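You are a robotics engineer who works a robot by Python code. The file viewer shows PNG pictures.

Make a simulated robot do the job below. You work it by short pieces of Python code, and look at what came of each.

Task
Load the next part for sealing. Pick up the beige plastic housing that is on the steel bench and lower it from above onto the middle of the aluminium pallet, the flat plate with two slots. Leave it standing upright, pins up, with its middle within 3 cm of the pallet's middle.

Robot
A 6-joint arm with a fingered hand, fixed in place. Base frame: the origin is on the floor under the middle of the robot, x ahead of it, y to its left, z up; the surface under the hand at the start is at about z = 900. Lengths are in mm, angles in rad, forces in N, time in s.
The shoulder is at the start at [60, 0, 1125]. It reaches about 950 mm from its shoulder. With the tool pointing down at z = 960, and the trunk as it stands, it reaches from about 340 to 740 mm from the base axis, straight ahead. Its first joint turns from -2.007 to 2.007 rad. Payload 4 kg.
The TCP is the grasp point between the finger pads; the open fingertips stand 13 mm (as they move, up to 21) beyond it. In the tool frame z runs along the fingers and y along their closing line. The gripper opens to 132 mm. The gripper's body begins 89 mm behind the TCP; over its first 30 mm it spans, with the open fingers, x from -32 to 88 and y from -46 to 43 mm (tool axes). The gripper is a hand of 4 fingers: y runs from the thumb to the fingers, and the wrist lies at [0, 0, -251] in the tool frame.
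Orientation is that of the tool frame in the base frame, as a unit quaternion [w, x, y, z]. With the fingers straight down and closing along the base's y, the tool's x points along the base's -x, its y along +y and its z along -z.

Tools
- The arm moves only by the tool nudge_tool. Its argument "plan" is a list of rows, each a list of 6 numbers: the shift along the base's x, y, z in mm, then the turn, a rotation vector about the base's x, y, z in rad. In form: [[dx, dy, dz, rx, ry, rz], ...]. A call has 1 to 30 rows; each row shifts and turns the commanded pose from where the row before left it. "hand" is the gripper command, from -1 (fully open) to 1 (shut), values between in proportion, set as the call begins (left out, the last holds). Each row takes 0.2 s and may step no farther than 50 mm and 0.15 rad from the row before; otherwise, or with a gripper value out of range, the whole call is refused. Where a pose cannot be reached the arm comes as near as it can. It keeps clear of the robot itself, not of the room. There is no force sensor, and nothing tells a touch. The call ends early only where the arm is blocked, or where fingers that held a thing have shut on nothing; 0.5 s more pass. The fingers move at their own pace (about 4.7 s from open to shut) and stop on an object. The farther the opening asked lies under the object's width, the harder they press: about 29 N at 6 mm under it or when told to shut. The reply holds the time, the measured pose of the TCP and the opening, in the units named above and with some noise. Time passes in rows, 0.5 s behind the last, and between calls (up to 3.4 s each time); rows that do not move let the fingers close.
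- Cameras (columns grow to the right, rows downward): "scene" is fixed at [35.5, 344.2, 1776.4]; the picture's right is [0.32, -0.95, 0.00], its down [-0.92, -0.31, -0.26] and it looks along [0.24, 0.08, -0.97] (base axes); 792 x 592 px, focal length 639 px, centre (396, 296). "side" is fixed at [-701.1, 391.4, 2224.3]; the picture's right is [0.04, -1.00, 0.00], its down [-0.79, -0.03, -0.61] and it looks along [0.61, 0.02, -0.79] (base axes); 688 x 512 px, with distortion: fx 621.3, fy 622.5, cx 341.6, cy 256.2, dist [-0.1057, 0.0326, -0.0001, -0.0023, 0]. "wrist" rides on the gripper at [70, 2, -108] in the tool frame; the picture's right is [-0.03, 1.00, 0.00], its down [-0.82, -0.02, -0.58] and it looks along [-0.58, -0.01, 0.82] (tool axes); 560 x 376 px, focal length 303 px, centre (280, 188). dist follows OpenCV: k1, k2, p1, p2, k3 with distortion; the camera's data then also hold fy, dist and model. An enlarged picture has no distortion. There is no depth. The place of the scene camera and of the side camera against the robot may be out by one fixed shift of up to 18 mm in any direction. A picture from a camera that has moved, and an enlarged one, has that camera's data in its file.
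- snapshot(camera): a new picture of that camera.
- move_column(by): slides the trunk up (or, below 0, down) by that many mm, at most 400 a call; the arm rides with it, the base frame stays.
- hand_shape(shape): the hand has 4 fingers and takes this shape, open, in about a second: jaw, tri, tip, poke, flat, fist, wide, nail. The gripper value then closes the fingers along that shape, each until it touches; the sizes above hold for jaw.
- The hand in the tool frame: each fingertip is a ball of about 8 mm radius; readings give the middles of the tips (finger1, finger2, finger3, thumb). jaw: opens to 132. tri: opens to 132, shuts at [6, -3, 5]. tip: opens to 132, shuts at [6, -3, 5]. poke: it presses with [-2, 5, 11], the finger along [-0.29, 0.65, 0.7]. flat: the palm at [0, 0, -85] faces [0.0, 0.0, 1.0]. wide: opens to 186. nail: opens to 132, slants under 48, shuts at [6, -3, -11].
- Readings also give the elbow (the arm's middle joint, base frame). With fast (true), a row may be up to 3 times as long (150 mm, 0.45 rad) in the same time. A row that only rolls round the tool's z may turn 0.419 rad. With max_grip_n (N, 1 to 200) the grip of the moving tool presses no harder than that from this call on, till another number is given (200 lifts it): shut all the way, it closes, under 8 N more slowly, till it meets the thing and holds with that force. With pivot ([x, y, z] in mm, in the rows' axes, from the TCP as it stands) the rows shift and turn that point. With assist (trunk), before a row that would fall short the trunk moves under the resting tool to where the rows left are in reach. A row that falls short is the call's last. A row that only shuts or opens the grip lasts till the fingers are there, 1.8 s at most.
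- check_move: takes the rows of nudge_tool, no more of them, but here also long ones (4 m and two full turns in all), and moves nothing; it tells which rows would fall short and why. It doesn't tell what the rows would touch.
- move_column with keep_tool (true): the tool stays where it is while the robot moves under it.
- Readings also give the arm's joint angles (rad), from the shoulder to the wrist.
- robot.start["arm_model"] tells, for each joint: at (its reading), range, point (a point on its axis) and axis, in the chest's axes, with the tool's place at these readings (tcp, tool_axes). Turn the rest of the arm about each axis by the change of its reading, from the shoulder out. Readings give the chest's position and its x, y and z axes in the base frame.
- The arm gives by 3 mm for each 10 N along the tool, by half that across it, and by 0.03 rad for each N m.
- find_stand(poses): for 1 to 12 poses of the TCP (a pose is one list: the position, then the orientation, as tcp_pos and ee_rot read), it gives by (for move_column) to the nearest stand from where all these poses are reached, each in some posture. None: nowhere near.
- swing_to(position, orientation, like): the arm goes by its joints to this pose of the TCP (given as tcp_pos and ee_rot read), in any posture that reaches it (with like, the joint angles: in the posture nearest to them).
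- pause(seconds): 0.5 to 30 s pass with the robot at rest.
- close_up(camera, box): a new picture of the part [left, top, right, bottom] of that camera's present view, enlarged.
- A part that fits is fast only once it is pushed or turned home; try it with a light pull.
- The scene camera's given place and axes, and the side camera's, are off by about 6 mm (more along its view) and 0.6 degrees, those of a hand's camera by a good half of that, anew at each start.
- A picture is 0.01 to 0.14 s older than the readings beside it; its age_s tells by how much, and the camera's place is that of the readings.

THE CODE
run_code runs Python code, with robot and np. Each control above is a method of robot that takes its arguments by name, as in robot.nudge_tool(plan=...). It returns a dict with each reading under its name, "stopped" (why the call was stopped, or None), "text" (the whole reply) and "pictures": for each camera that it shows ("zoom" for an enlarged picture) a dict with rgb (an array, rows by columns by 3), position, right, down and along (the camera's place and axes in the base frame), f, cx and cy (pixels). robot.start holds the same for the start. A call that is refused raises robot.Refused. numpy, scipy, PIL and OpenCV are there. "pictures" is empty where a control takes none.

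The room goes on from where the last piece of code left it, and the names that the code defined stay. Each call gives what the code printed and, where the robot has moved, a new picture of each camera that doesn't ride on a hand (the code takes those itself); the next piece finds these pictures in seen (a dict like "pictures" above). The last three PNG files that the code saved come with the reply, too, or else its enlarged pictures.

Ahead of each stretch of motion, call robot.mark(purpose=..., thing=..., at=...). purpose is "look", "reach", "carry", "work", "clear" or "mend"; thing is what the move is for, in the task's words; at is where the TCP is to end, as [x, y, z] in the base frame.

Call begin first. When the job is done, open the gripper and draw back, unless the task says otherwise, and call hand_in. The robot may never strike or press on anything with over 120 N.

Request:
begin()

```text
The code runs in /workdir/runs/start0.
time: 0.0
tcp_pos: [385.6, 290.8, 1200.6]
ee_rot: [0.001, 0.0, 1.0, 0.0]
opening: 131.9
shape: jaw
fingertips: [[17.7, 74.1, 4.6], [-18.1, 74.3, 5.1], [-18.5, -73.6, 4.8], [16.9, -73.6, 5.2]]
joint angles: [-0.73, 0.262, 0.0, 1.562, 0.0, 1.318, -0.841]
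elbow: [161.1, 88.9, 1492.0]
trunk travel left (down, up): [-832.0, 158.0]
chest position: [0.1, 0.4, 1124.0]
chest axes: [[1.0, 0.0, 0.0], [0.0, 1.0, 0.0], [0.0, 0.0, 1.0]]
at 0 s; pictures: scene, side
```

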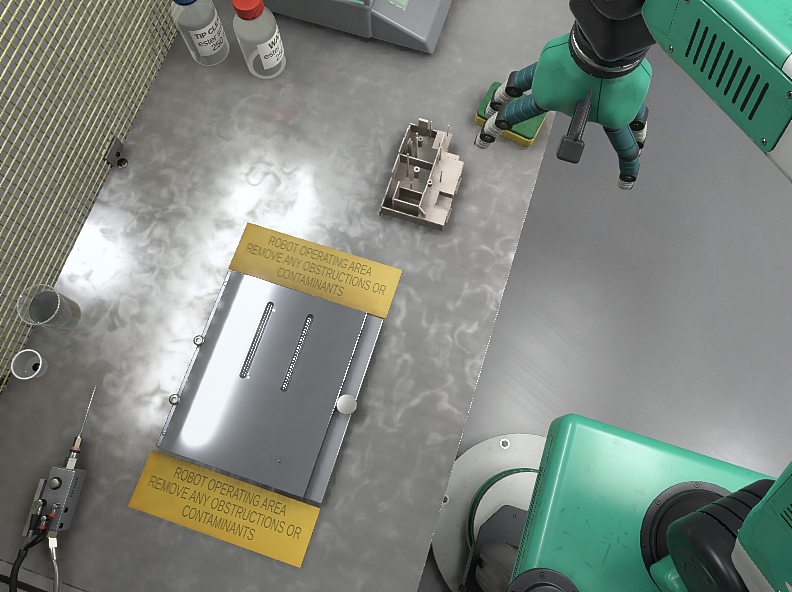

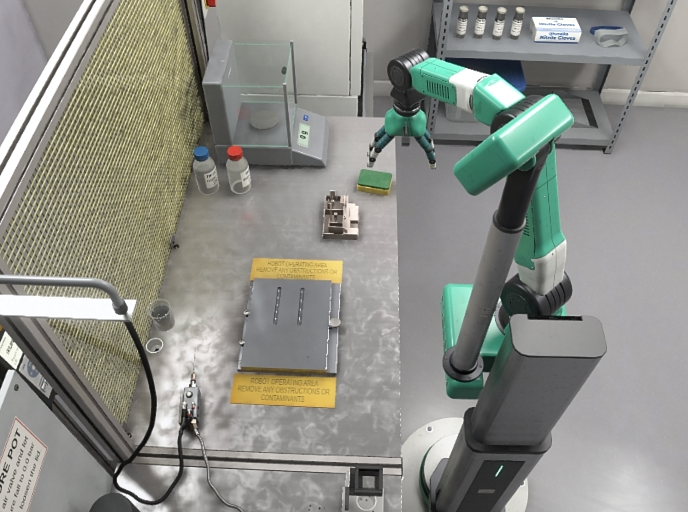

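```python
from PIL import Image
print(robot.start.keys())
for k,v in robot.start['pictures'].items():
    print(k,{a:b for a,b in v.items() if a!='rgb'})
print(robot.start['arm_model'])
z1=robot.close_up(camera='scene',box=[350,100,500,250])
print(z1['text'])
z1=z1['pictures']['zoom']
z2=robot.close_up(camera='side',box=[300,170,400,255])['pictures']['zoom']
w0=robot.snapshot(camera='wrist')['pictures']['wrist']
for n,p in (('z1',z1),('z2',z2),('w0',w0)):
    Image.fromarray(p['rgb']).save(n+'.png');print(n,p['rgb'].shape,{a:b for a,b in p.items() if a!='rgb'})
```

```text
dict_keys(['stopped', 'text', 'time', 'tcp_pos', 'ee_rot', 'opening', 'shape', 'fingertips', 'joint angles', 'elbow', 'trunk travel left (down, up)', 'chest position', 'chest axes', 'pictures', 'arm_model'])
scene {'position': array([  35.5,  344.2, 1776.4]), 'right': array([ 0.3166, -0.9486,  0.    ]), 'down': array([-0.9168, -0.3059, -0.2568]), 'along': array([ 0.2436,  0.0813, -0.9665]), 'f': 638.6, 'cx': 396.0, 'cy': 296.0, 'age_s': 0.114}
wrist {'position': array([ 316.4,  291.7, 1310.3]), 'right': array([ 0.0252,  0.9997, -0.0013]), 'down': array([ 0.816 , -0.0198,  0.5777]), 'along': array([ 0.5775, -0.0156, -0.8163]), 'f': 303.0, 'cx': 280.0, 'cy': 188.0, 'age_s': 0.101}
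side {'position': array([-701.1,  391.4, 2224.3]), 'right': array([ 0.039 , -0.9992,  0.    ]), 'down': array([-0.7906, -0.0308, -0.6116]), 'along': array([ 0.6111,  0.0238, -0.7912]), 'f': 621.3, 'cx': 341.6, 'cy': 256.2, 'fy': 622.5, 'dist': array([-1.057e-01,  3.260e-02, -1.000e-04, -2.300e-03,  0.000e+00]), 'model': 'radial', 'age_s': 0.099}
{'at': [-0.7299, 0.2618, 0.0, 1.56277, 0.0, 1.31703, -0.8409], 'range': [[-1.95477, 1.95477], [-0.31416, 2.70526], [0.0, 0.0], [0.03491, 2.56563], [-2.86234, 2.86234], [-2.00713, 2.00713], [-3.00197, 3.00197]], 'point': [[60.0, 0.0, -100.0], [60.0, 0.0, 0.0], [82.6, 20.2, 113.0], [162.0, 91.3, 366.9], [238.3, 159.5, 378.9], [385.5, 291.3, 327.6], [385.5, 291.3, 257.6]], 'axis': [[0.0, 0.0, -1.0], [-0.6668, 0.7452, 0.0], [0.0, 0.0, 0.0], [-0.6668, 0.7452, 0.0], [0.7214, 0.6454, -0.251], [-0.6668, 0.7452, 0.0], [0.0001, 0.0, -1.0]], 'slides': [False, False, False, False, False, False, False], 'tcp': [385.5, 291.3, 76.3], 'tool_axes': [[-1.0, 0.0001, -0.0001], [0.0001, 1.0, 0.0], [0.0001, 0.0, -1.0]]}
3.95 times; it has an f, cx and cy of its own
z1 (592, 792, 3) {'position': array([  35.5,  344.2, 1776.4]), 'right': array([ 0.3166, -0.9486,  0.    ]), 'down': array([-0.9168, -0.3059, -0.2568]), 'along': array([ 0.2436,  0.0813, -0.9665]), 'f': 2520.2, 'cx': 281.5, 'cy': 773.5, 'age_s': 0.114}
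z2 (510, 688, 3) {'position': array([-701.1,  391.4, 2224.3]), 'right': array([ 0.039 , -0.9992,  0.    ]), 'down': array([-0.7906, -0.0308, -0.6116]), 'along': array([ 0.6111,  0.0238, -0.7912]), 'f': 3717.9, 'cx': 293.0, 'cy': 516.7, 'age_s': 0.099}
w0 (376, 560, 3) {'position': array([ 316.4,  291.7, 1310.3]), 'right': array([ 0.0252,  0.9997, -0.0013]), 'down': array([ 0.816 , -0.0198,  0.5777]), 'along': array([ 0.5775, -0.0156, -0.8163]), 'f': 303.0, 'cx': 280.0, 'cy': 188.0, 'age_s': 0.101}
at 0 s; pictures: z1.png, z2.png, w0.png
```

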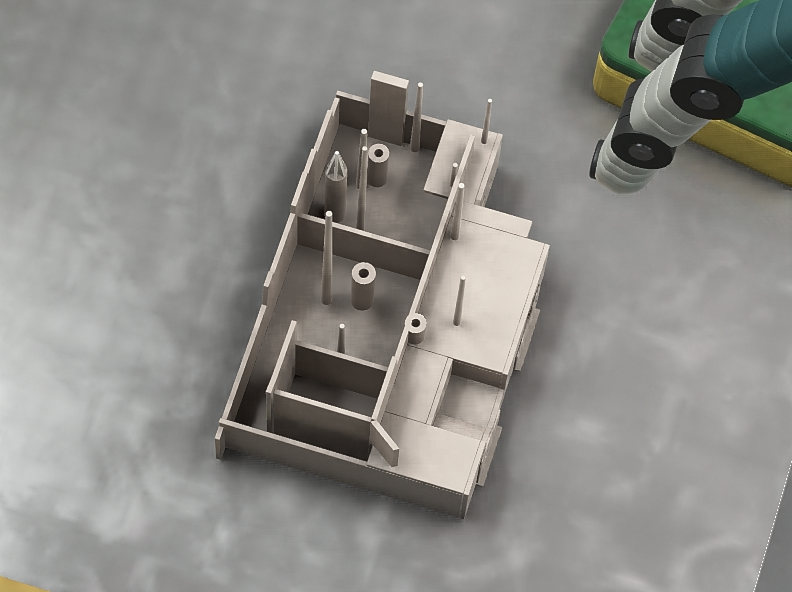

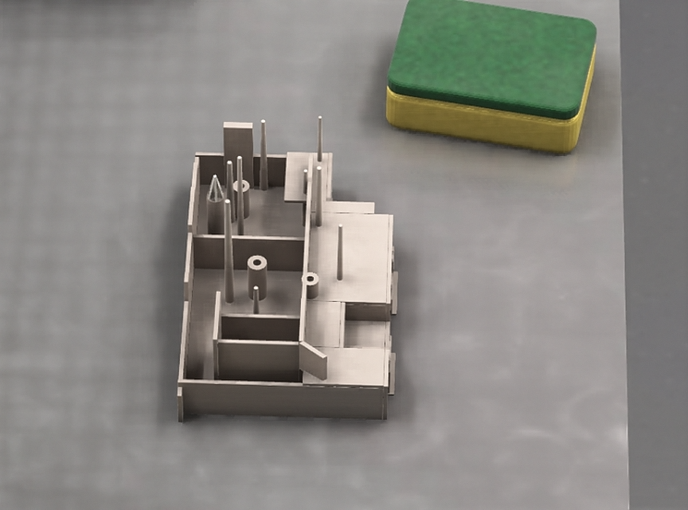

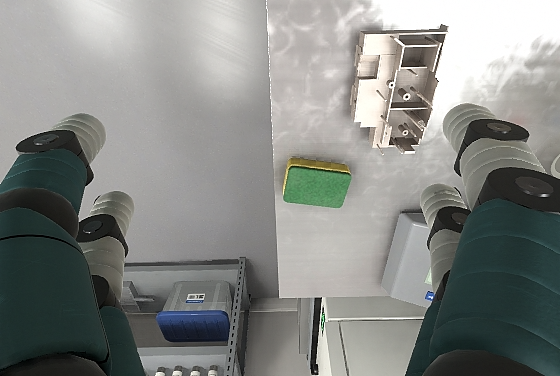

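```python
z3=robot.close_up(camera='wrist',box=[310,10,490,165])['pictures']['zoom']
z4=robot.close_up(camera='scene',box=[120,240,420,530])['pictures']['zoom']
z5=robot.close_up(camera='side',box=[215,255,365,400])['pictures']['zoom']
for n,p in (('z3',z3),('z4',z4),('z5',z5)):
    Image.fromarray(p['rgb']).save(n+'.png');print(n,p['rgb'].shape,{a:b for a,b in p.items() if a!='rgb'})
```

```text
z3 (376, 560, 3) {'position': array([ 316.4,  291.7, 1310.3]), 'right': array([ 0.0252,  0.9997, -0.0013]), 'down': array([ 0.816 , -0.0198,  0.5777]), 'along': array([ 0.5775, -0.0156, -0.8163]), 'f': 734.9, 'cx': -11.1, 'cy': 431.8, 'age_s': 0.101}
z4 (592, 792, 3) {'position': array([  35.5,  344.2, 1776.4]), 'right': array([ 0.3166, -0.9486,  0.    ]), 'down': array([-0.9168, -0.3059, -0.2568]), 'along': array([ 0.2436,  0.0813, -0.9665]), 'f': 1303.6, 'cx': 653.2, 'cy': 114.3, 'age_s': 0.114}
z5 (510, 688, 3) {'position': array([-701.1,  391.4, 2224.3]), 'right': array([ 0.039 , -0.9992,  0.    ]), 'down': array([-0.7906, -0.0308, -0.6116]), 'along': array([ 0.6111,  0.0238, -0.7912]), 'f': 2168.0, 'cx': 525.3, 'cy': 4.0, 'age_s': 0.099}
at 0 s; pictures: z3.png, z4.png, z5.png
```

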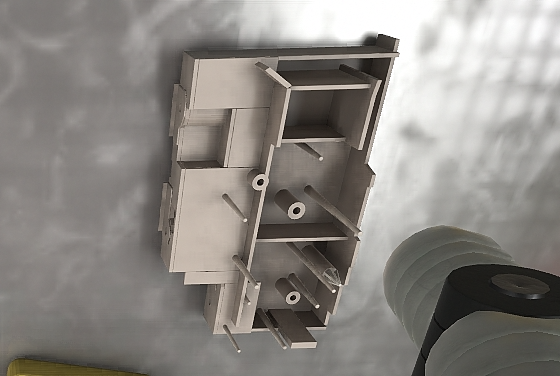

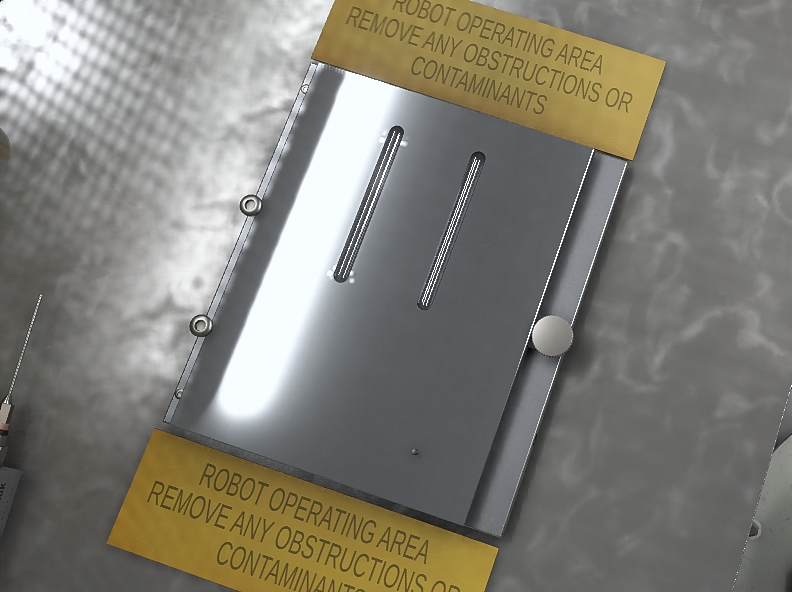

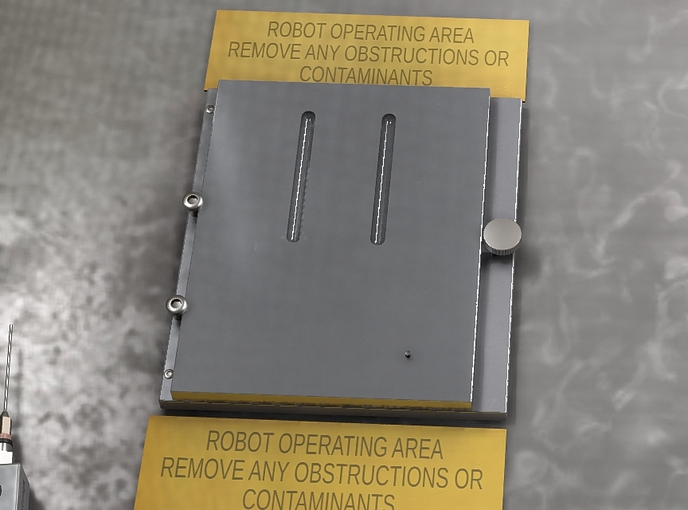

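```python
np.set_printoptions(precision=1,suppress=True)
def ray(p,uv):
    d=p['along']+p['right']*(uv[0]-p['cx'])/p['f']+p['down']*(uv[1]-p['cy'])/p['f']
    return np.array(p['position']),d/np.linalg.norm(d)
def tri(*obs):
    A=np.zeros((3,3));b=np.zeros(3);R=[]
    for p,uv in obs:
        o,d=ray(p,uv);M=np.eye(3)-np.outer(d,d);A+=M;b+=M@o;R.append((o,M))
    x=np.linalg.solve(A,b)
    return x,np.array([np.linalg.norm(M@(x-o)) for o,M in R])
def onz(p,uv,z):
    o,d=ray(p,uv);return o+d*(z-o[2])/d[2]
def proj(p,x):
    v=np.array(x)-p['position'];z=v@p['along']
    return np.array([p['cx']+p['f']*(v@p['right'])/z,p['cy']+p['f']*(v@p['down'])/z])
F={'A':((364,272),(257,262),(296,210.5)),'B':((378.5,152),(241.5,185),(292.5,297.5)),'C':((416,323),(310.5,279),(260,182)),
'NLtop':((221,421),(179,380),(398,54)),'NRtop':((470,492),(387,388),(189,57)),'D':((463,278),(340.5,226),(245,220)),'E':((329,213),(227.5,201),(359,233)),
'G':((490,100),(320,117),(239,351)),'platFR':((549,245),(393,215),(168,271)),'FLtop':((337,92),(195,153),(326,329))}
for k,(a,b,c) in F.items():
    print(k,'sc+side',*tri((z1,a),(z2,b)),'sc+wr',*tri((z1,a),(z3,c)),'side+wr',*tri((z2,b),(z3,c)))
print('NRbot',*tri((z1,(464,517)),(z2,(385,418))))
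print('NLbot',*tri((z1,(217,458)),(z2,(179,420))))
P={'FL':((318,63),(218,81)),'FR':((593,150),(490,88)),'NR':((465,524),(471,402)),'NL':((175,421),(172,391)),'knob':((552,335),(502,235)),'pin':((415,451),(407.5,353)),
'slot1a':((397,126),(308,111)),'slot2b':((423,310),(377,245)),'scr1':((250,205),(192,201)),'scr2':((201,325),(176,304)),
'lab_FR':((666,62),(529,20)),'labN_NL':((107,543),(None)),'labN_FL':((155,429),(150,416)),'labN_FR':((498,548),(506,429)),'base_FR':((627,162),(521,98)),'base_NR':((501,537),(506,413))}
for k,(a,b) in P.items():
    if b is not None: print(k,*tri((z4,a),(z5,b)))
```

```text
A sc+side [432.8 448.7 945. ] [3.6 3.6] sc+wr [446.8 449.6 921.9] [3.9 3.9] side+wr [450.6 451.9 924.8] [1.6 1.6]
B sc+side [479.9 458.2 945.5] [3.4 3.4] sc+wr [496.4 459.  921.7] [4.4 4.4] side+wr [502.6 462.  921.1] [1.3 1.3]
C sc+side [414.9 423.7 954.9] [3.3 3.3] sc+wr [429.2 424.5 930.2] [3.7 3.7] side+wr [431.7 426.3 935.5] [1.5 1.5]
NLtop sc+side [363.2 480.  942. ] [4.2 4.2] sc+wr [373.4 481.3 921.7] [3.7 3.7] side+wr [376.8 483.8 925.6] [1.9 1.9]
NRtop sc+side [366.5 387.4 937.9] [3.4 3.4] sc+wr [375.6 385.8 915.2] [0.9 0.9] side+wr [376.  387.6 925. ] [3.5 3.5]
D sc+side [423.7 410.8 981.7] [3.2 3.2] sc+wr [438.9 411.3 957. ] [3.8 3.8] side+wr [441.9 413.2 961.2] [1.4 1.4]
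E sc+side [428.8 461.4 989.8] [3.6 3.6] sc+wr [441.6 462.  970.3] [3.8 3.8] side+wr [446.4 465.1 970.7] [1.4 1.4]
G sc+side [494.  422.5 978.1] [3.1 3.1] sc+wr [510.1 421.7 957.6] [4.5 4.5] side+wr [519.4 425.6 951.8] [1. 1.]
platFR sc+side [462.  387.6 948.2] [2.8 2.8] sc+wr [483.4 387.9 913.1] [3.6 3.6] side+wr [483.7 388.8 923.5] [1.9 1.9]
FLtop sc+side [498.1 480.5 946.4] [3.9 3.9] sc+wr [513.5 480.5 926.8] [5.1 5.1] side+wr [523.  485.7 921. ] [0.8 0.8]
NRbot [363.7 387.6 920. ] [3.6 3.6]
NLbot [357.3 480.1 920.9] [4.2 4.2]
FL [211.9 646.6 935. ] [5.6 5.6]
FR [211.2 448.5 940.7] [4.2 4.2]
NR [-36.7 447.9 931.7] [5.3 5.3]
NL [-36.1 645.9 928.1] [6.3 6.3]
knob [ 89.  434.1 937.7] [4.3 4.3]
pin [ -5.3 492.1 937. ] [5.2 5.2]
slot1a [186.7 578.5 937.8] [4.8 4.8]
slot2b [ 78.4 519.3 935.2] [5.3 5.3]
scr1 [106.9 651.3 937. ] [5.6 5.6]
scr2 [ 24.9 651.  936.4] [5.9 5.9]
lab_FR [289.9 423.4 920.5] [3.8 3.8]
labN_FL [-46.3 661.7 911.2] [6.1 6.1]
labN_FR [-45.5 425.  912.4] [4.8 4.8]
base_FR [213.6 426.1 926.3] [4.2 4.2]
base_NR [-37.9 425.  920.5] [5.1 5.1]
at 0 s; pictures: none, as the robot has not moved
```

```python
z6=robot.close_up(camera='scene',box=[460,40,680,205])['pictures']['zoom']
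z7=robot.close_up(camera='side',box=[345,110,460,200])['pictures']['zoom']
from scipy.spatial.transform import Rotation as Rot
import cv2
def Rq(q): return Rot.from_quat([q[1],q[2],q[3],q[0]]).as_matrix()
S=robot.start
tips=[np.array(S['tcp_pos'])+Rq(S['ee_rot'])@np.array(t) for t in S['fingertips']]
for n,p in (('z6',z6),('z7',z7),('w0',w0)):
    im=p['rgb'].copy()
    for t in tips:
        uv=proj(p,t);r=8*p['f']/((t-p['position'])@p['along']);print(n,t,uv,r)
        cv2.circle(im,tuple(int(round(a)) for a in uv),int(r),(255,0,0),1)
    Image.fromarray(im).save(n+'m.png')
```

```text
z6 [ 367.9  364.9 1196. ] [ 76.4 341.7] 28.476407561568816
z6 [ 403.7  365.1 1195.5] [111.3 234.8] 28.07720507479345
z6 [ 404.1  217.2 1195.8] [620. 382.] 28.612716013876064
z6 [ 368.7  217.2 1195.4] [590.3 493.1] 28.982275127993372
z7 [ 367.9  364.9 1196. ] [161.1 313.4] 18.93525274772842
z7 [ 403.7  365.1 1195.5] [161.4 255.7] 18.65256687171791
z7 [ 404.1  217.2 1195.8] [507.2 263.8] 18.696705206745893
z7 [ 368.7  217.2 1195.4] [511.3 322.7] 18.96826921090769
w0 [ 367.9  364.9 1196. ] [465.4 124.7] 19.87917611938775
w0 [ 403.7  365.1 1195.5] [440.5 195.4] 16.955998059233632
w0 [ 404.1  217.2 1195.8] [129.6 202.4] 16.688397875121716
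w0 [ 368.7  217.2 1195.4] [103.3 134.2] 19.362270714705993
at 0 s; pictures: z6m.png, z7m.png, w0m.png
```

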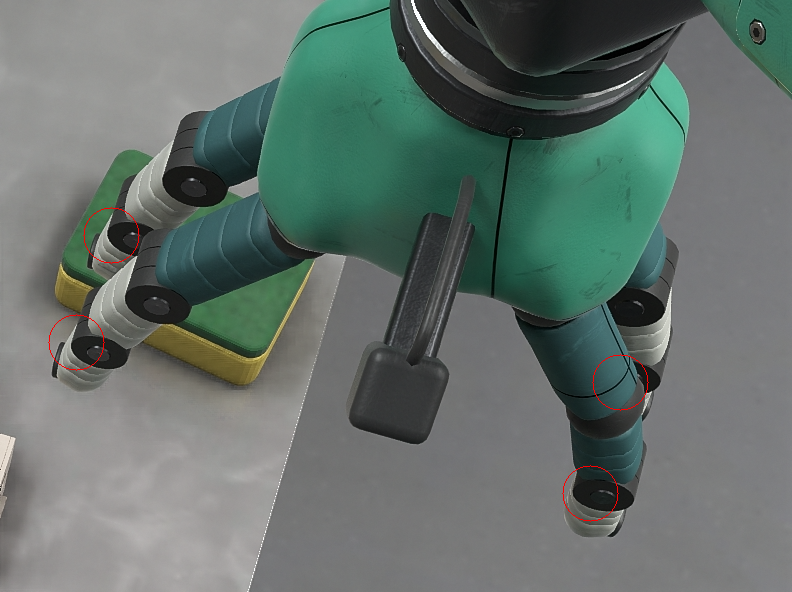

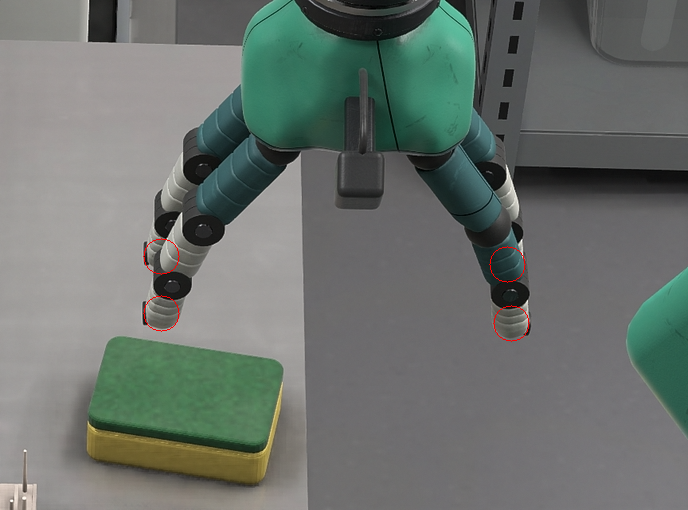

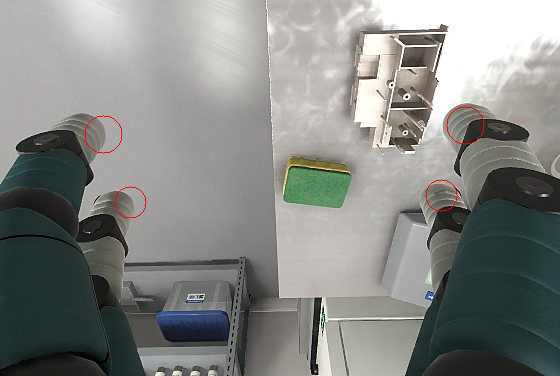

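```python
from scipy.optimize import least_squares
def corr(p,c):
    # c: 6 numbers in camera axes (shift, rotation)
    B=np.array([p['right'],p['down'],p['along']]).T
    q=dict(p);q['position']=p['position']+B@c[:3]
    B2=B@Rot.from_rotvec(c[3:]).as_matrix()
    q['right'],q['down'],q['along']=B2.T
    return q
obs=[] # name, cam, pic, uv, sigma
for k,(a,b,c) in F.items():
    s=1.2 if k in 'ABCDEG' else 2.5
    obs+= [(k,'scene',z1,a,s),(k,'side',z2,b,s),(k,'wrist',z3,c,s if k!='NRtop' else 5)]
obs+=[('NRbot','scene',z1,(464,517),2),('NRbot','side',z2,(385,418),2),('NLbot','scene',z1,(217,458),2),('NLbot','side',z2,(179,420),2)]
for k,(a,b) in P.items():
    if b is not None: obs+=[(k,'scene',z4,a,1.5),(k,'side',z5,b,1.5)]
known={'t%d'%i:t for i,t in enumerate(tips)}
obs+=[('t0','scene',z6,(82,364),3),('t3','scene',z6,(592,511),3),('t0','side',z7,(161,313),2),('t3','side',z7,(511,320),2),
('t0','wrist',w0,(467,126),3),('t1','wrist',w0,(440,202),3),('t2','wrist',w0,(114,208),3),('t3','wrist',w0,(83,135),3)]
def solve(obs,bench=('NRbot','NLbot','lab_FR','labN_FL','labN_FR'),plate=('FL','FR','NR','NL','slot1a','slot2b')):
    names=sorted({o[0] for o in obs if o[0] not in known})
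    x0=np.concatenate([np.zeros(21),[900,920]]+[tri(*[(o[2],o[3]) for o in obs if o[0]==n])[0] for n in names])
    def cams(x,cam,p):
        i={'scene':0,'side':6,'wrist':12}[cam]
        q=corr(p,x[i:i+6])
        if cam!='wrist': q['position']=q['position']+x[18:21]
        return q
    def res(x):
        pts=dict(known);pts.update({n:x[23+3*i:26+3*i] for i,n in enumerate(names)})
        r=[];cache={}
        for n,cam,p,uv,s in obs:
            if id(p) not in cache: cache[id(p)]=cams(x,cam,p)
            r+=list((proj(cache[id(p)],pts[n])-uv)/s)
        for i,k in ((0,1),(6,1),(12,.6)):
            r+=list(x[i:i+3]/(k*np.array([4,4,10])))+list(x[i+3:i+6]/(k*.007))
        r+=list(x[18:21]/8)+[(x[21]-900)/5]
        r+=[(pts[n][2]-x[21])/.7 for n in bench]+[(pts[n][2]-x[22])/.7 for n in plate]
        return np.array(r)
    s=least_squares(res,x0,x_scale='jac',loss='soft_l1')
    x=s.x
    print('cost',s.cost,'bench',x[21],'plate',x[22])
    for i in (0,6,12): print(x[i:i+3],np.degrees(x[i+3:i+6]).round(2).tolist())
    print(x[18:21])
    pts={n:x[23+3*i:26+3*i] for i,n in enumerate(names)}
    return pts,(lambda cam,p:cams(x,cam,p))
pts,C=solve(obs)
for k,v in pts.items(): print(k,v)
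za=robot.close_up(camera='scene',box=[370,140,475,238])['pictures']['zoom']
zb=robot.close_up(camera='wrist',box=[335,20,428,82])['pictures']['zoom']
zc=robot.close_up(camera='wrist',box=[335,70,428,132])['pictures']['zoom']
for n,p in (('za',za),('zb',zb),('zc',zc)):
    Image.fromarray(p['rgb']).resize((p['rgb'].shape[1]*2,p['rgb'].shape[0]*2),Image.LANCZOS).save(n+'.png')
```

```text
cost 8.828532321447728 bench 902.5992185714089 plate 923.4947912295747
[-0.8 -0.7 -2.7] [0.3, -0.09, 0.43]
[ 0.5  0.1 -1.1] [-0.15, 0.07, -0.2]
[ 3.3 -1.8  6.9] [0.07, 0.14, 0.02]
[0.5 1.7 2.8]
A [449.8 452.6 923.7]
B [500.4 462.5 921.1]
C [431.1 427.  934.3]
D [440.8 413.8 960.7]
E [445.7 465.6 969.4]
FL [219.4 653.3 923.5]
FLtop [519.7 485.5 921.7]
FR [220.3 452.6 923.6]
G [515.7 425.8 953.6]
NL [-33.5 651.3 923.2]
NLbot [370.4 484.6 902.6]
NLtop [377.2 484.6 922.8]
NR [-34.3 451.8 923.5]
NRbot [376.2 390.  902.5]
NRtop [379.2 389.6 920.2]
base_FR [221.3 429.4 912.4]
base_NR [-35.5 428.6 911.8]
knob [ 93.6 437.7 927.2]
labN_FL [-43.2 668.2 902.6]
labN_FR [-43.  428.6 902.7]
lab_FR [301.  426.8 902.6]
pin [ -2.2 496.5 928.1]
platFR [481.7 389.9 923.9]
scr1 [112.4 657.9 927. ]
scr2 [ 28.9 657.4 927.5]
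slot1a [194.7 584.7 923.6]
slot2b [ 83.4 524.3 923.6]
at 0 s; pictures: za.png, zb.png, zc.png
```

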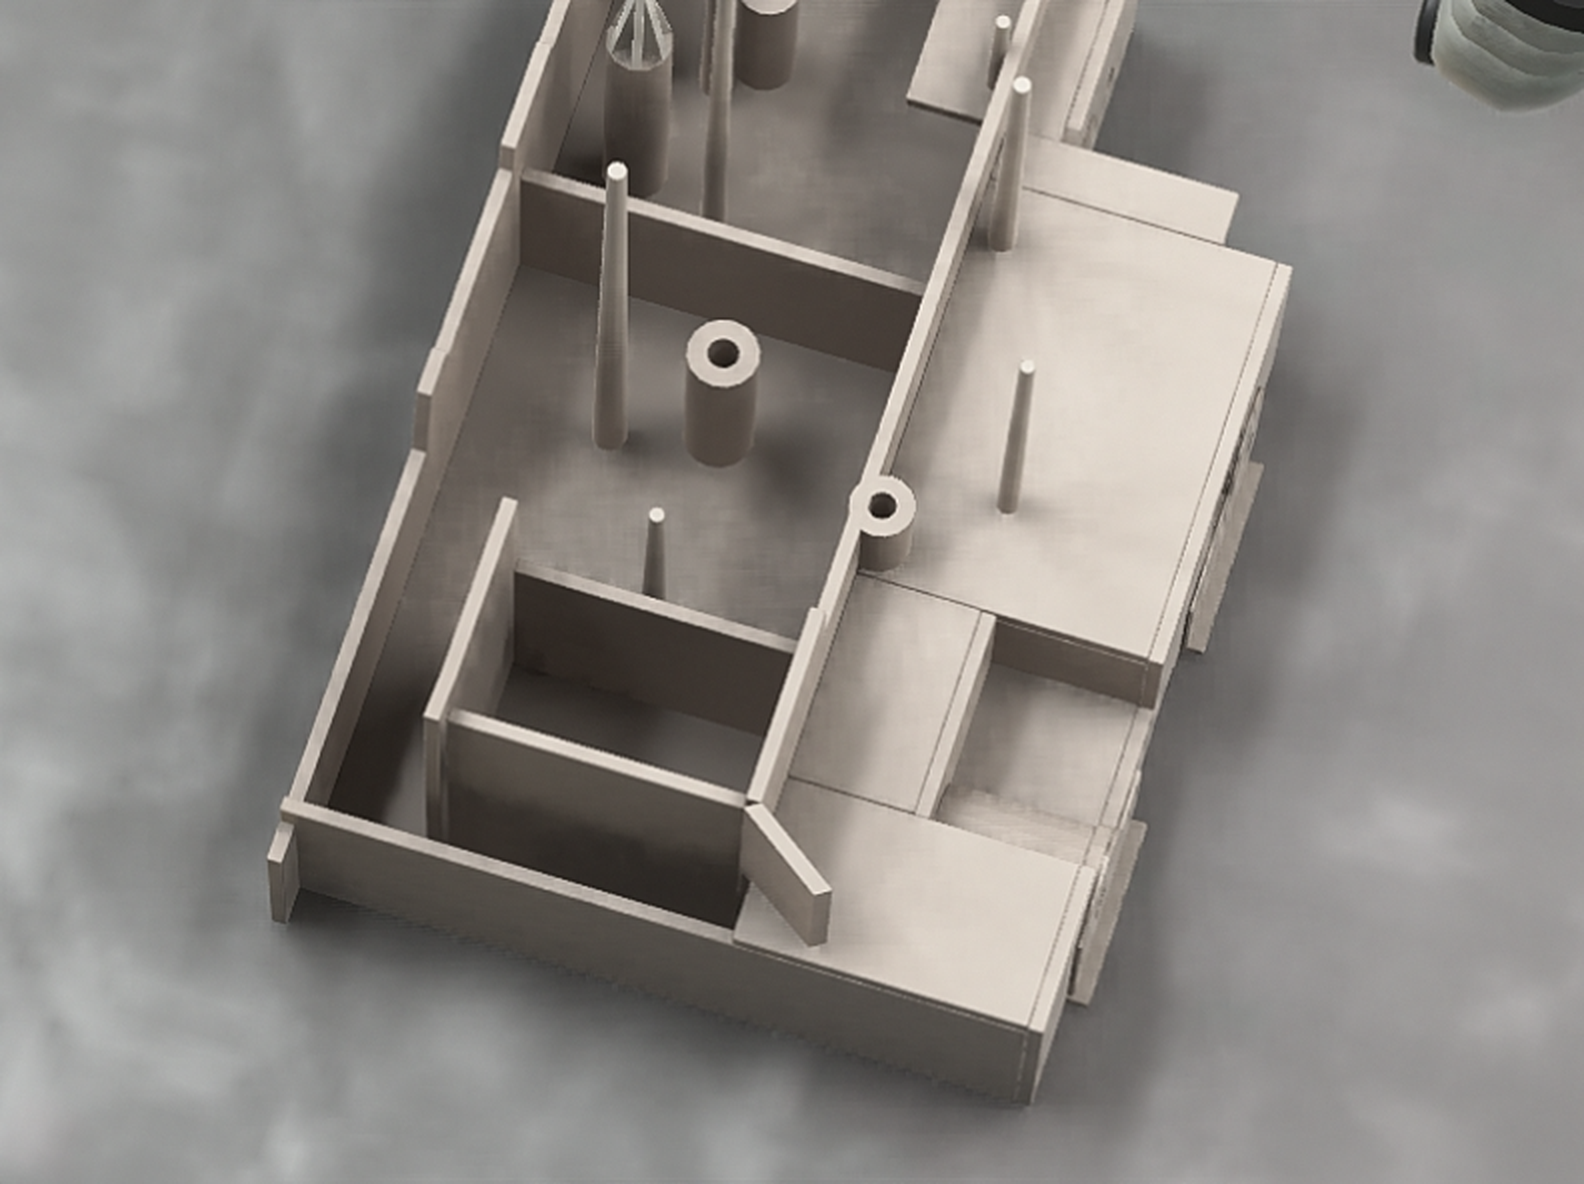

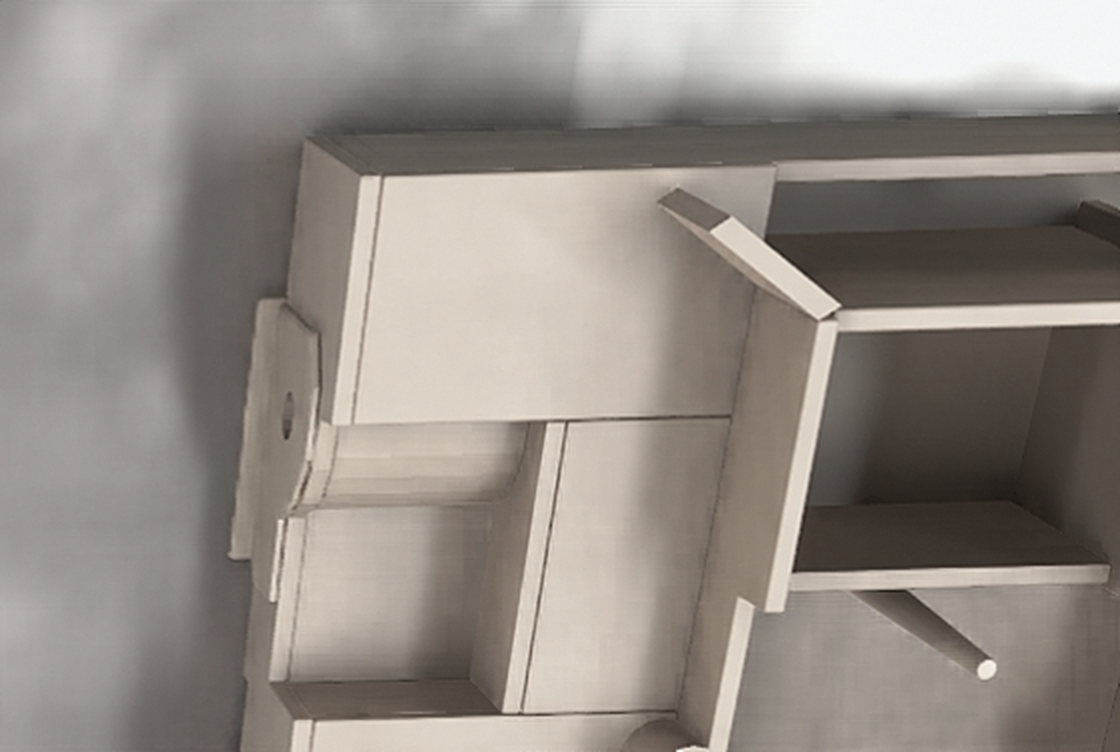

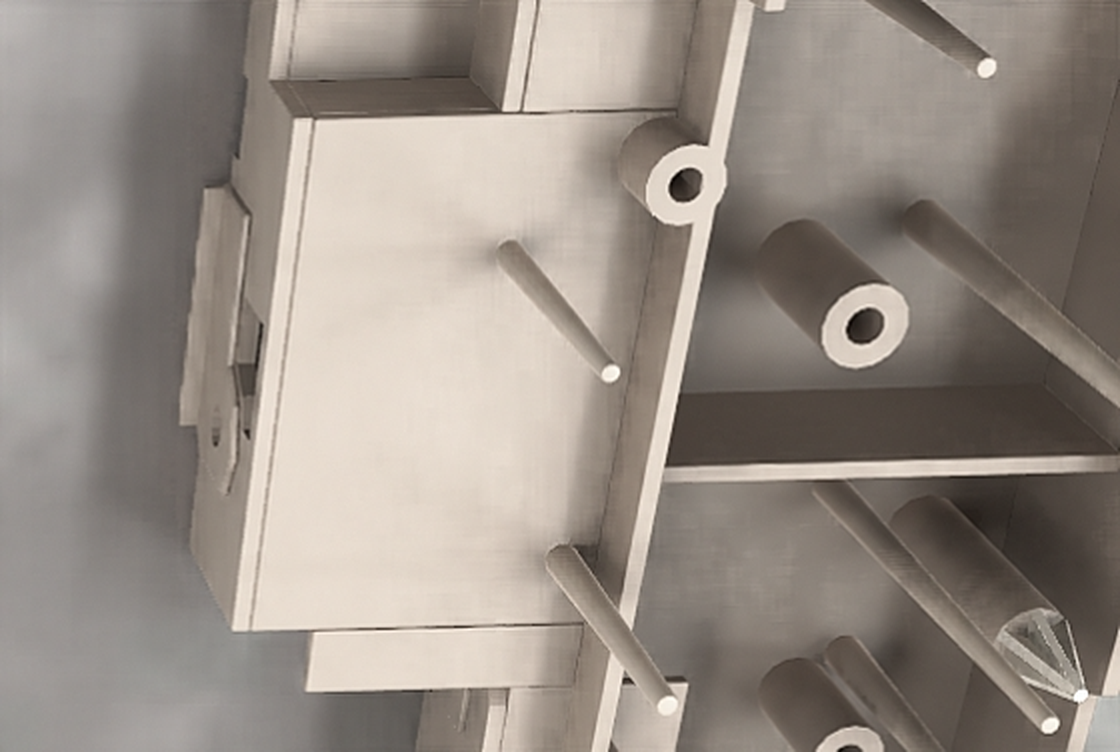

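```python
print(onz(C('scene',za),(1163/2,662/2),922.5),onz(C('scene',za),(1291/2,267/2),922.5))
print(robot.check_move(plan=[[65.4,146.6,-200,0,0,0],[0,0,-80,0,0,0],[0,0,90,0,0,0],[-355,115,0,0,0,0],[0,0,-70,0,0,0],[0,0,150,0,0,0]])['text'])
cmd=np.array(S['tcp_pos'],float)
def bez(P,n,ease=True):
    from math import comb
    P=np.array(P,float);m=len(P)-1;t=np.linspace(0,1,400)
    c=sum(comb(m,i)*((1-t)**(m-i)*t**i)[:,None]*P[i] for i in range(m+1))
    L=np.r_[0,np.cumsum(np.linalg.norm(np.diff(c,axis=0),axis=1))]
    u=np.linspace(0,1,n+1)
    if ease:u=(1-np.cos(np.pi*u))/2
    w=np.array([np.interp(u*L[-1],L,c[:,k]) for k in range(3)]).T
    return [list(map(float,d))+[0,0,0] for d in np.diff(w,axis=0)]
goal=np.array([451,437.4,1000.])
plan=bez([cmd,cmd+[35,80,-25],goal+[0,0,100],goal],11)
print(np.linalg.norm(plan,axis=1))
```

```text
[427.4 389.9 922.5] [482.4 390.1 922.5]
every row is in reach
fingertips at the last pose, as now bent (base frame): [[78.0, 627.0, 1086.0], [114.0, 627.0, 1086.0], [114.0, 479.0, 1086.0], [78.0, 479.0, 1086.0]]
[ 5.6 16.3 25.7 33.  37.6 39.2 37.6 33.  25.7 16.3  5.6]
at 0 s; pictures: scene, side
```

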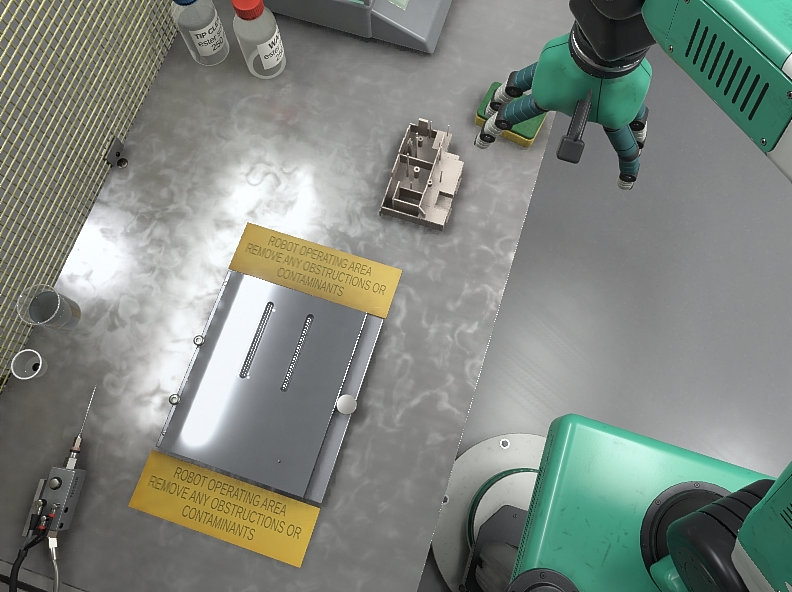

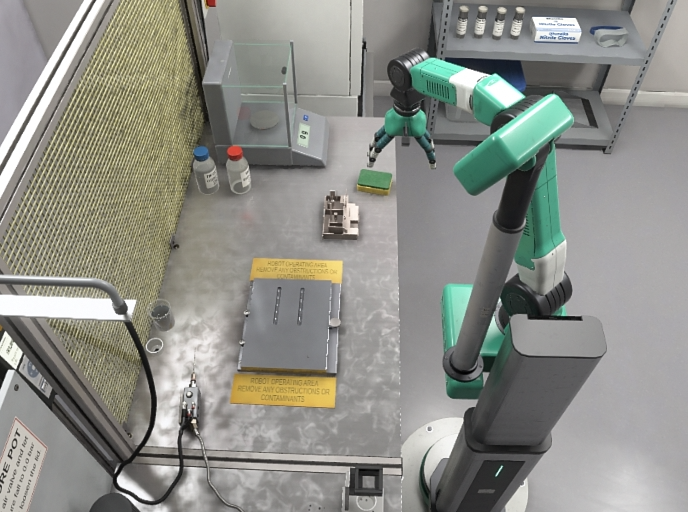

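```python
robot.mark(purpose='reach',thing='beige plastic housing',at=[451,437.4,919])
r=robot.nudge_tool(plan=plan,hand=-0.8);cmd=goal.copy()
print(r['text'])
w1=robot.snapshot(camera='wrist')['pictures']['wrist']
w1z=robot.close_up(camera='wrist',box=[130,0,430,201])['pictures']['zoom']
def save2(p,n,k=2,marks=None):
    im=np.array(Image.fromarray(p['rgb']).resize((p['rgb'].shape[1]*k,p['rgb'].shape[0]*k),Image.LANCZOS))
    for uv in marks or []: cv2.circle(im,tuple(int(round(a*k)) for a in uv),3,(255,0,0),1)
    Image.fromarray(im).save(n+'.png')
save2(w1,'w1');save2(w1z,'w1z',marks=[proj(C('wrist',w1z),pts[k]) for k in F])
for k in F: print(k,2*proj(C('wrist',w1z),pts[k]))
```

```text
time: 2.6
tcp_pos: [451.5, 436.1, 1001.5]
ee_rot: [0.001, 0.0, 1.0, 0.0]
opening: 117.7
shape: jaw
fingertips: [[17.7, 67.2, 5.3], [-18.6, 68.2, 5.1], [-17.3, -67.5, 5.3], [17.7, -68.3, 5.0]]
joint angles: [-0.84, 0.805, 0.0, 1.281, 0.0, 1.056, -0.731]
elbow: [264.6, 228.3, 1366.3]
joints allow a turn about the tool's z of: [3.665, -2.269]
trunk travel left (down, up): [-832.0, 158.0]
chest position: [0.1, 0.4, 1124.0]
chest axes: [[1.0, 0.0, 0.0], [0.0, 1.0, 0.0], [0.0, 0.0, 1.0]]
A [631.8 393.3]
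B [679.4 646.8]
C [461.9 297.7]
NLtop [ 894.6 -177. ]
NRtop [ 153.  -136.7]
D [352.8 431.6]
E [754.  486.6]
G [481.9 824.3]
platFR [279.2 574.5]
FLtop [791.2 728.2]
at 3 s; pictures: scene, side, w1.png, w1z.png
```

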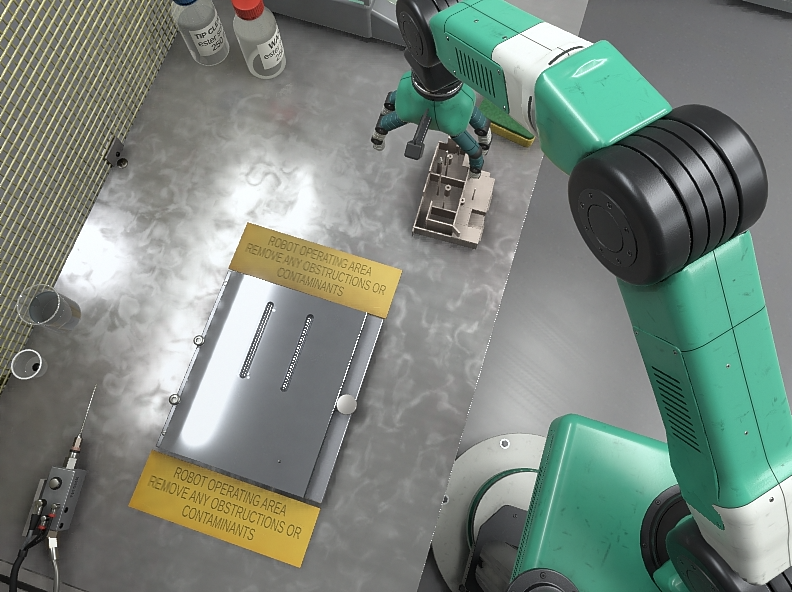

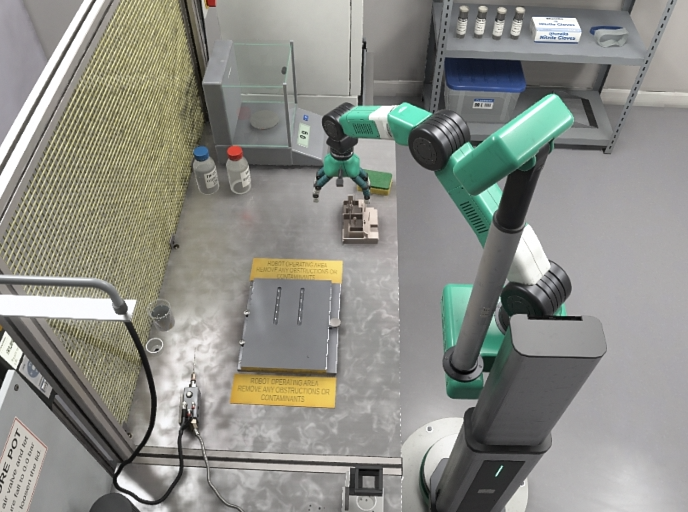

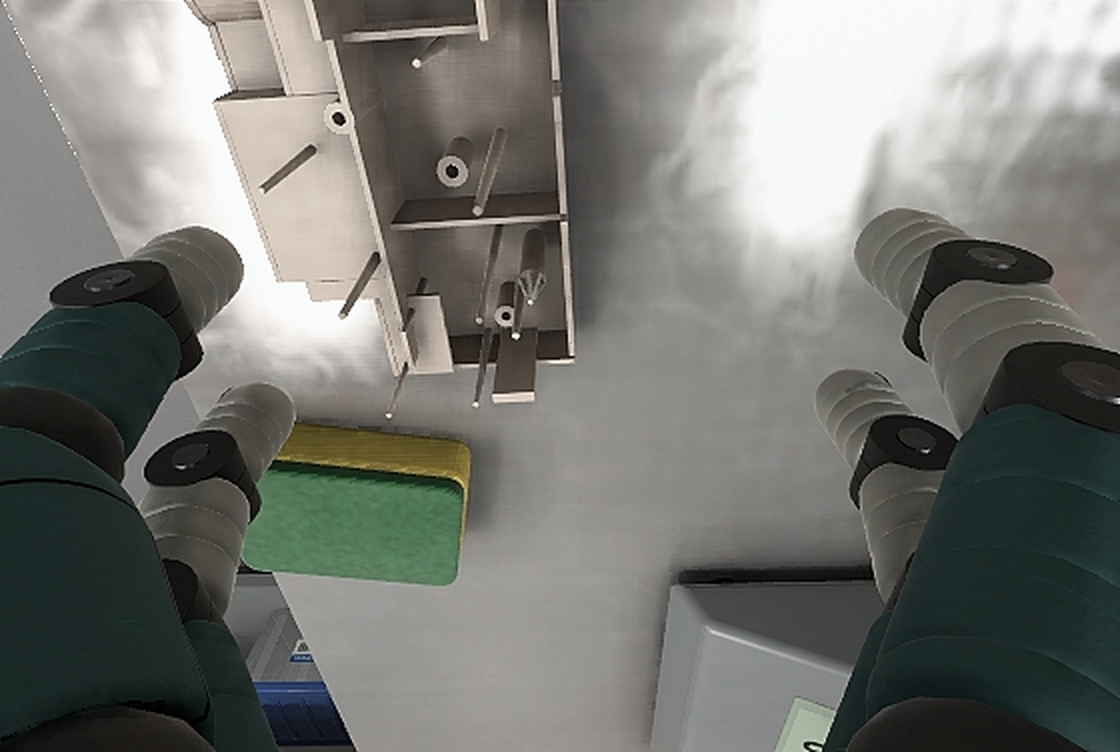

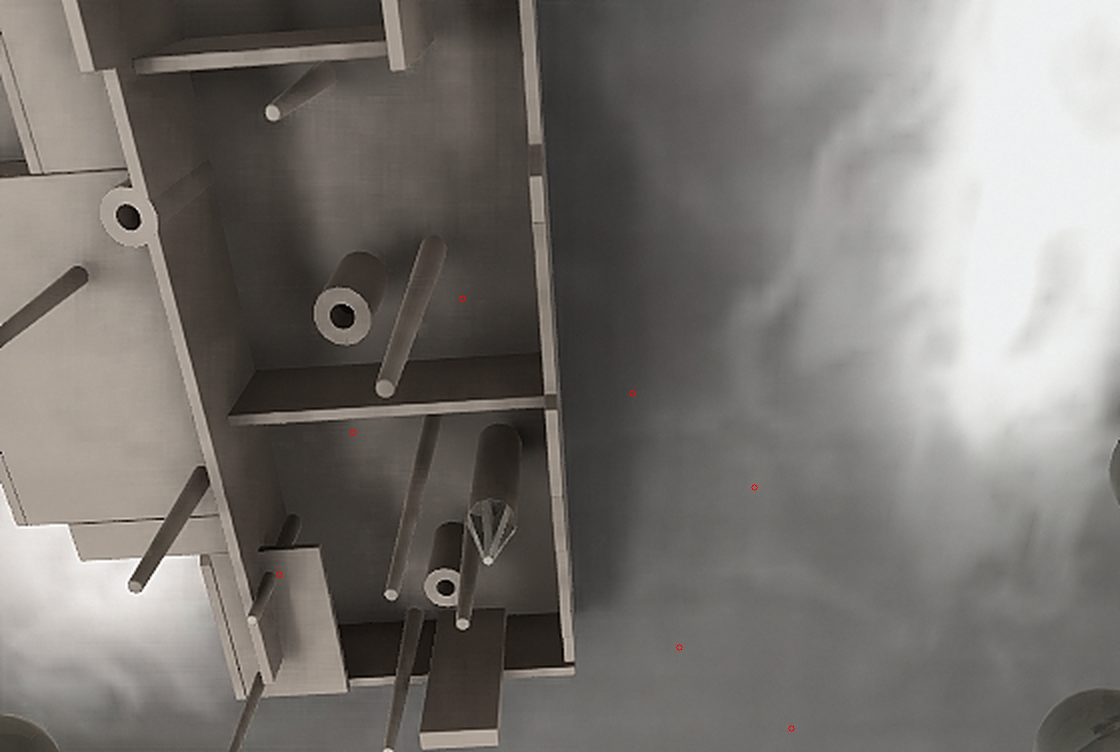

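```python
y1=robot.close_up(camera='scene',box=[385,120,525,260])['pictures']['zoom']
y2=robot.close_up(camera='side',box=[310,175,410,260])['pictures']['zoom']
y3=robot.close_up(camera='wrist',box=[40,0,360,215])['pictures']['zoom']
save2(y1,'y1',1);save2(y2,'y2',1);save2(y3,'y3',2)
for k,uv in {'A':(342,316),'B':(445,587),'C':(128,216),'E':(385,388),'FLtop':(575,672)}.items():
    q=onz(C('wrist',w1z),np.array(uv)/2,pts[k][2]);print(k,q,q-pts[k],proj(C('scene',y1),q),proj(C('side',y2),q),2*proj(C('wrist',y3),q))
```

```text
A [436.4 407.2 923.7] [-13.4 -45.4   0. ] [348.5 277.7] [293.3 256.8] [636.2 295.9]
B [486.5 419.1 921.1] [-13.9 -43.5   0. ] [357.1 146.6] [271.4 179.8] [732.6 549.7]
C [419.  381.1 934.3] [-12.2 -45.9   0. ] [409.1 331.1] [349.2 272.1] [435.8 202.2]
E [431.9 420.1 969.4] [-13.8 -45.5   0. ] [316.4 219. ] [266.1 197. ] [676.6 363.2]
FLtop [505.3 442.6 921.7] [-14.4 -42.8   0. ] [308.9  81.2] [223.3 148. ] [854.3 629.3]
at 3 s; pictures: y1.png, y2.png, y3.png
```

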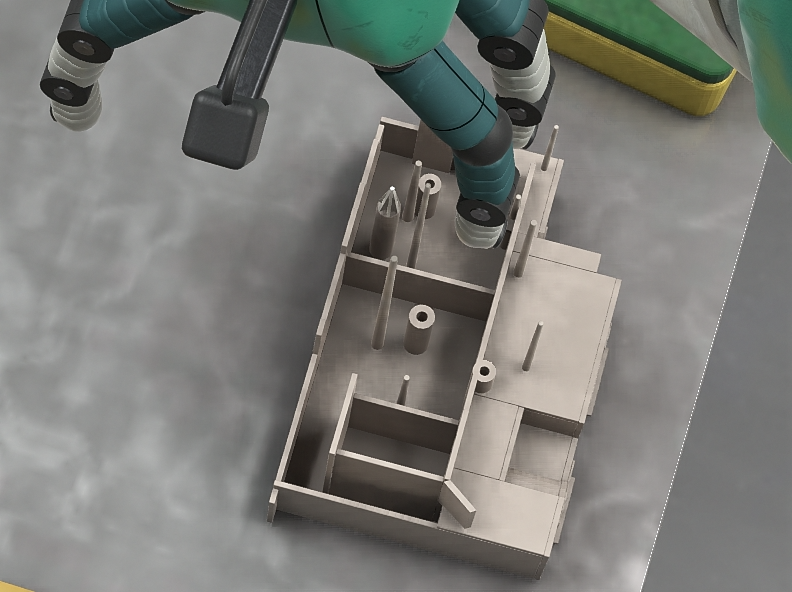

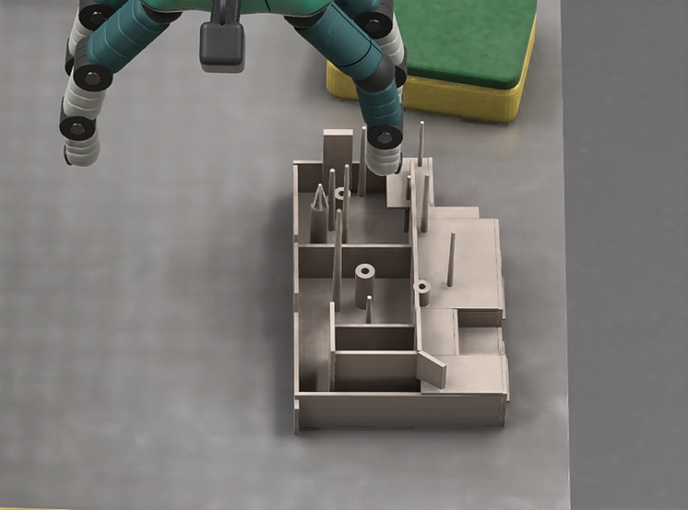

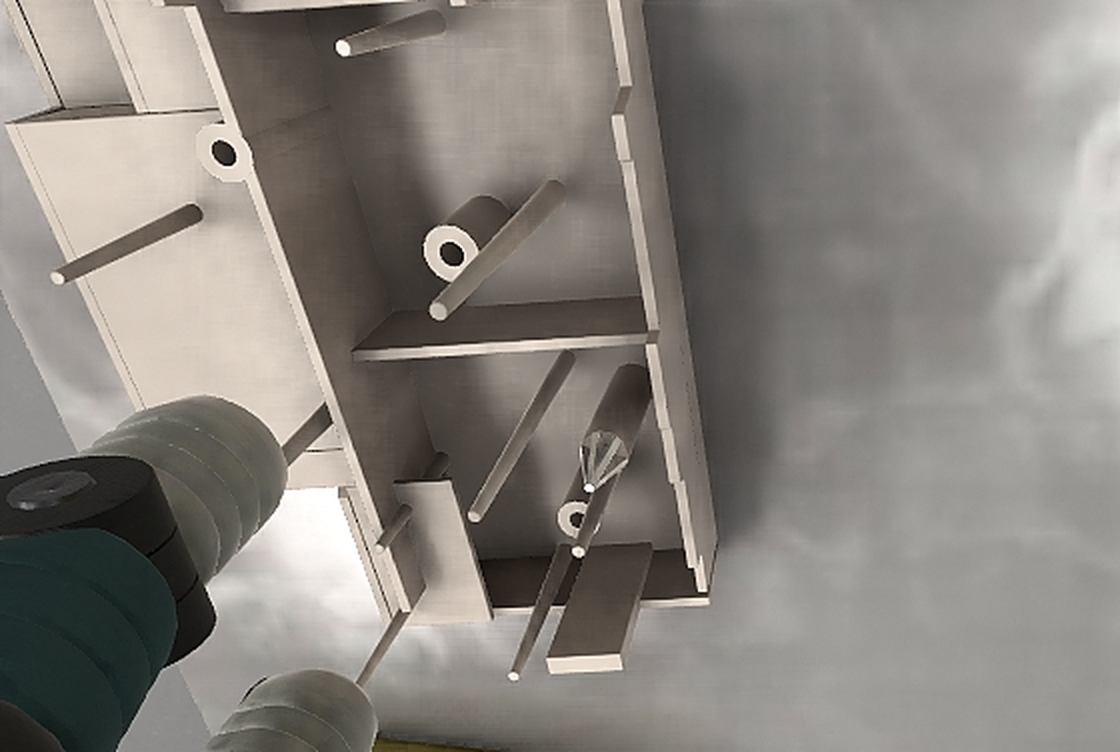

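```python
y1b=robot.close_up(camera='scene',box=[385,120,525,260])['pictures']['zoom']
y3b=robot.close_up(camera='wrist',box=[40,0,360,215])['pictures']['zoom']
def g(p): return cv2.cvtColor(p['rgb'],cv2.COLOR_RGB2GRAY).astype(np.float32)
print(cv2.phaseCorrelate(g(y1)[250:590,250:640],g(y1b)[250:590,250:640]),cv2.phaseCorrelate(g(y3)[:180,:360],g(y3b)[:180,:360]))
H0=np.array([448.3,437.4,902.6])
def fitpose(ob,freez=False,x0=(-20,-70,0,0)):
    def T(x,k):
        return Rot.from_rotvec([0,0,x[2]]).apply(pts[k]-H0)+H0+[x[0],x[1],x[3] if freez else 0]
    def res(x): return np.concatenate([proj(p,T(x,k))-np.array(uv) for p,k,uv in ob]+[[0 if freez else x[3]]])
    s=least_squares(res,np.array(x0,float));print('shift',s.x[[0,1,3]],'yaw',round(s.x[2],4),'rms',np.sqrt(np.mean(s.fun**2)).round(2));return s.x
o1=[(C('scene',y1),k,uv) for k,uv in {'A':(421.5,316),'B':(429,184),'C':(484.5,371),'D':(541,323.5),'E':(394,258),'G':(556.5,127),'NLtop':(275,482),'platFR':(621,281),'FLtop':(382,118),'NRbot':(541,579)}.items()]
o2=[(C('side',y2),k,uv) for k,uv in {'A':(365,271),'C':(422.5,286.5),'D':(453,234),'E':(338.5,210),'G':(422,122),'NLtop':(294,394),'platFR':(499,219),'FLtop':(293,161),'NRbot':(503,426)}.items()]
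o3=[(C('wrist',y3),k,np.array(uv)/2) for k,uv in {'A':(451,253),'B':(578,519),'C':(223,153),'D':(57,277),'E':(438,311),'FLtop':(709,603)}.items()]
for o in (o1,o2,o3): fitpose(o)
fitpose(o3,True);xh=fitpose(o1+o2+o3,True)
print('plat near corner',onz(C('wrist',y3),(3,62),922.5))
print('bench edge',onz(C('scene',y1),(642,590),902.6),onz(C('scene',y1),(770,147),902.6))
print('sponge',onz(C('side',y2),(330,96),902.6),onz(C('side',y2),(512,122),902.6))
save2(y3b,'y3b',1)
```

```text
((-0.00024255149071450433, 0.0026836116740867055), 0.9960591807365418) ((0.0003026128246119697, 0.0048696983902232205), 0.9989915827174246)
shift [-18.7 -73.7   0. ] yaw 0.0331 rms 0.82
shift [-20.  -78.7   0. ] yaw 0.0299 rms 0.73
shift [-20.  -74.6   0. ] yaw 0.0377 rms 0.48
shift [-20.  -74.6  -0.1] yaw 0.0378 rms 0.48
shift [-19.3 -75.2  -0.2] yaw 0.0352 rms 3.99
plat near corner [408.7 313.6 922.5]
bench edge [366.  279.2 902.6] [541.7 279.7 902.6]
sponge [559.6 392.6 902.6] [546.1 303.8 902.6]
at 3 s; pictures: y3b.png
```

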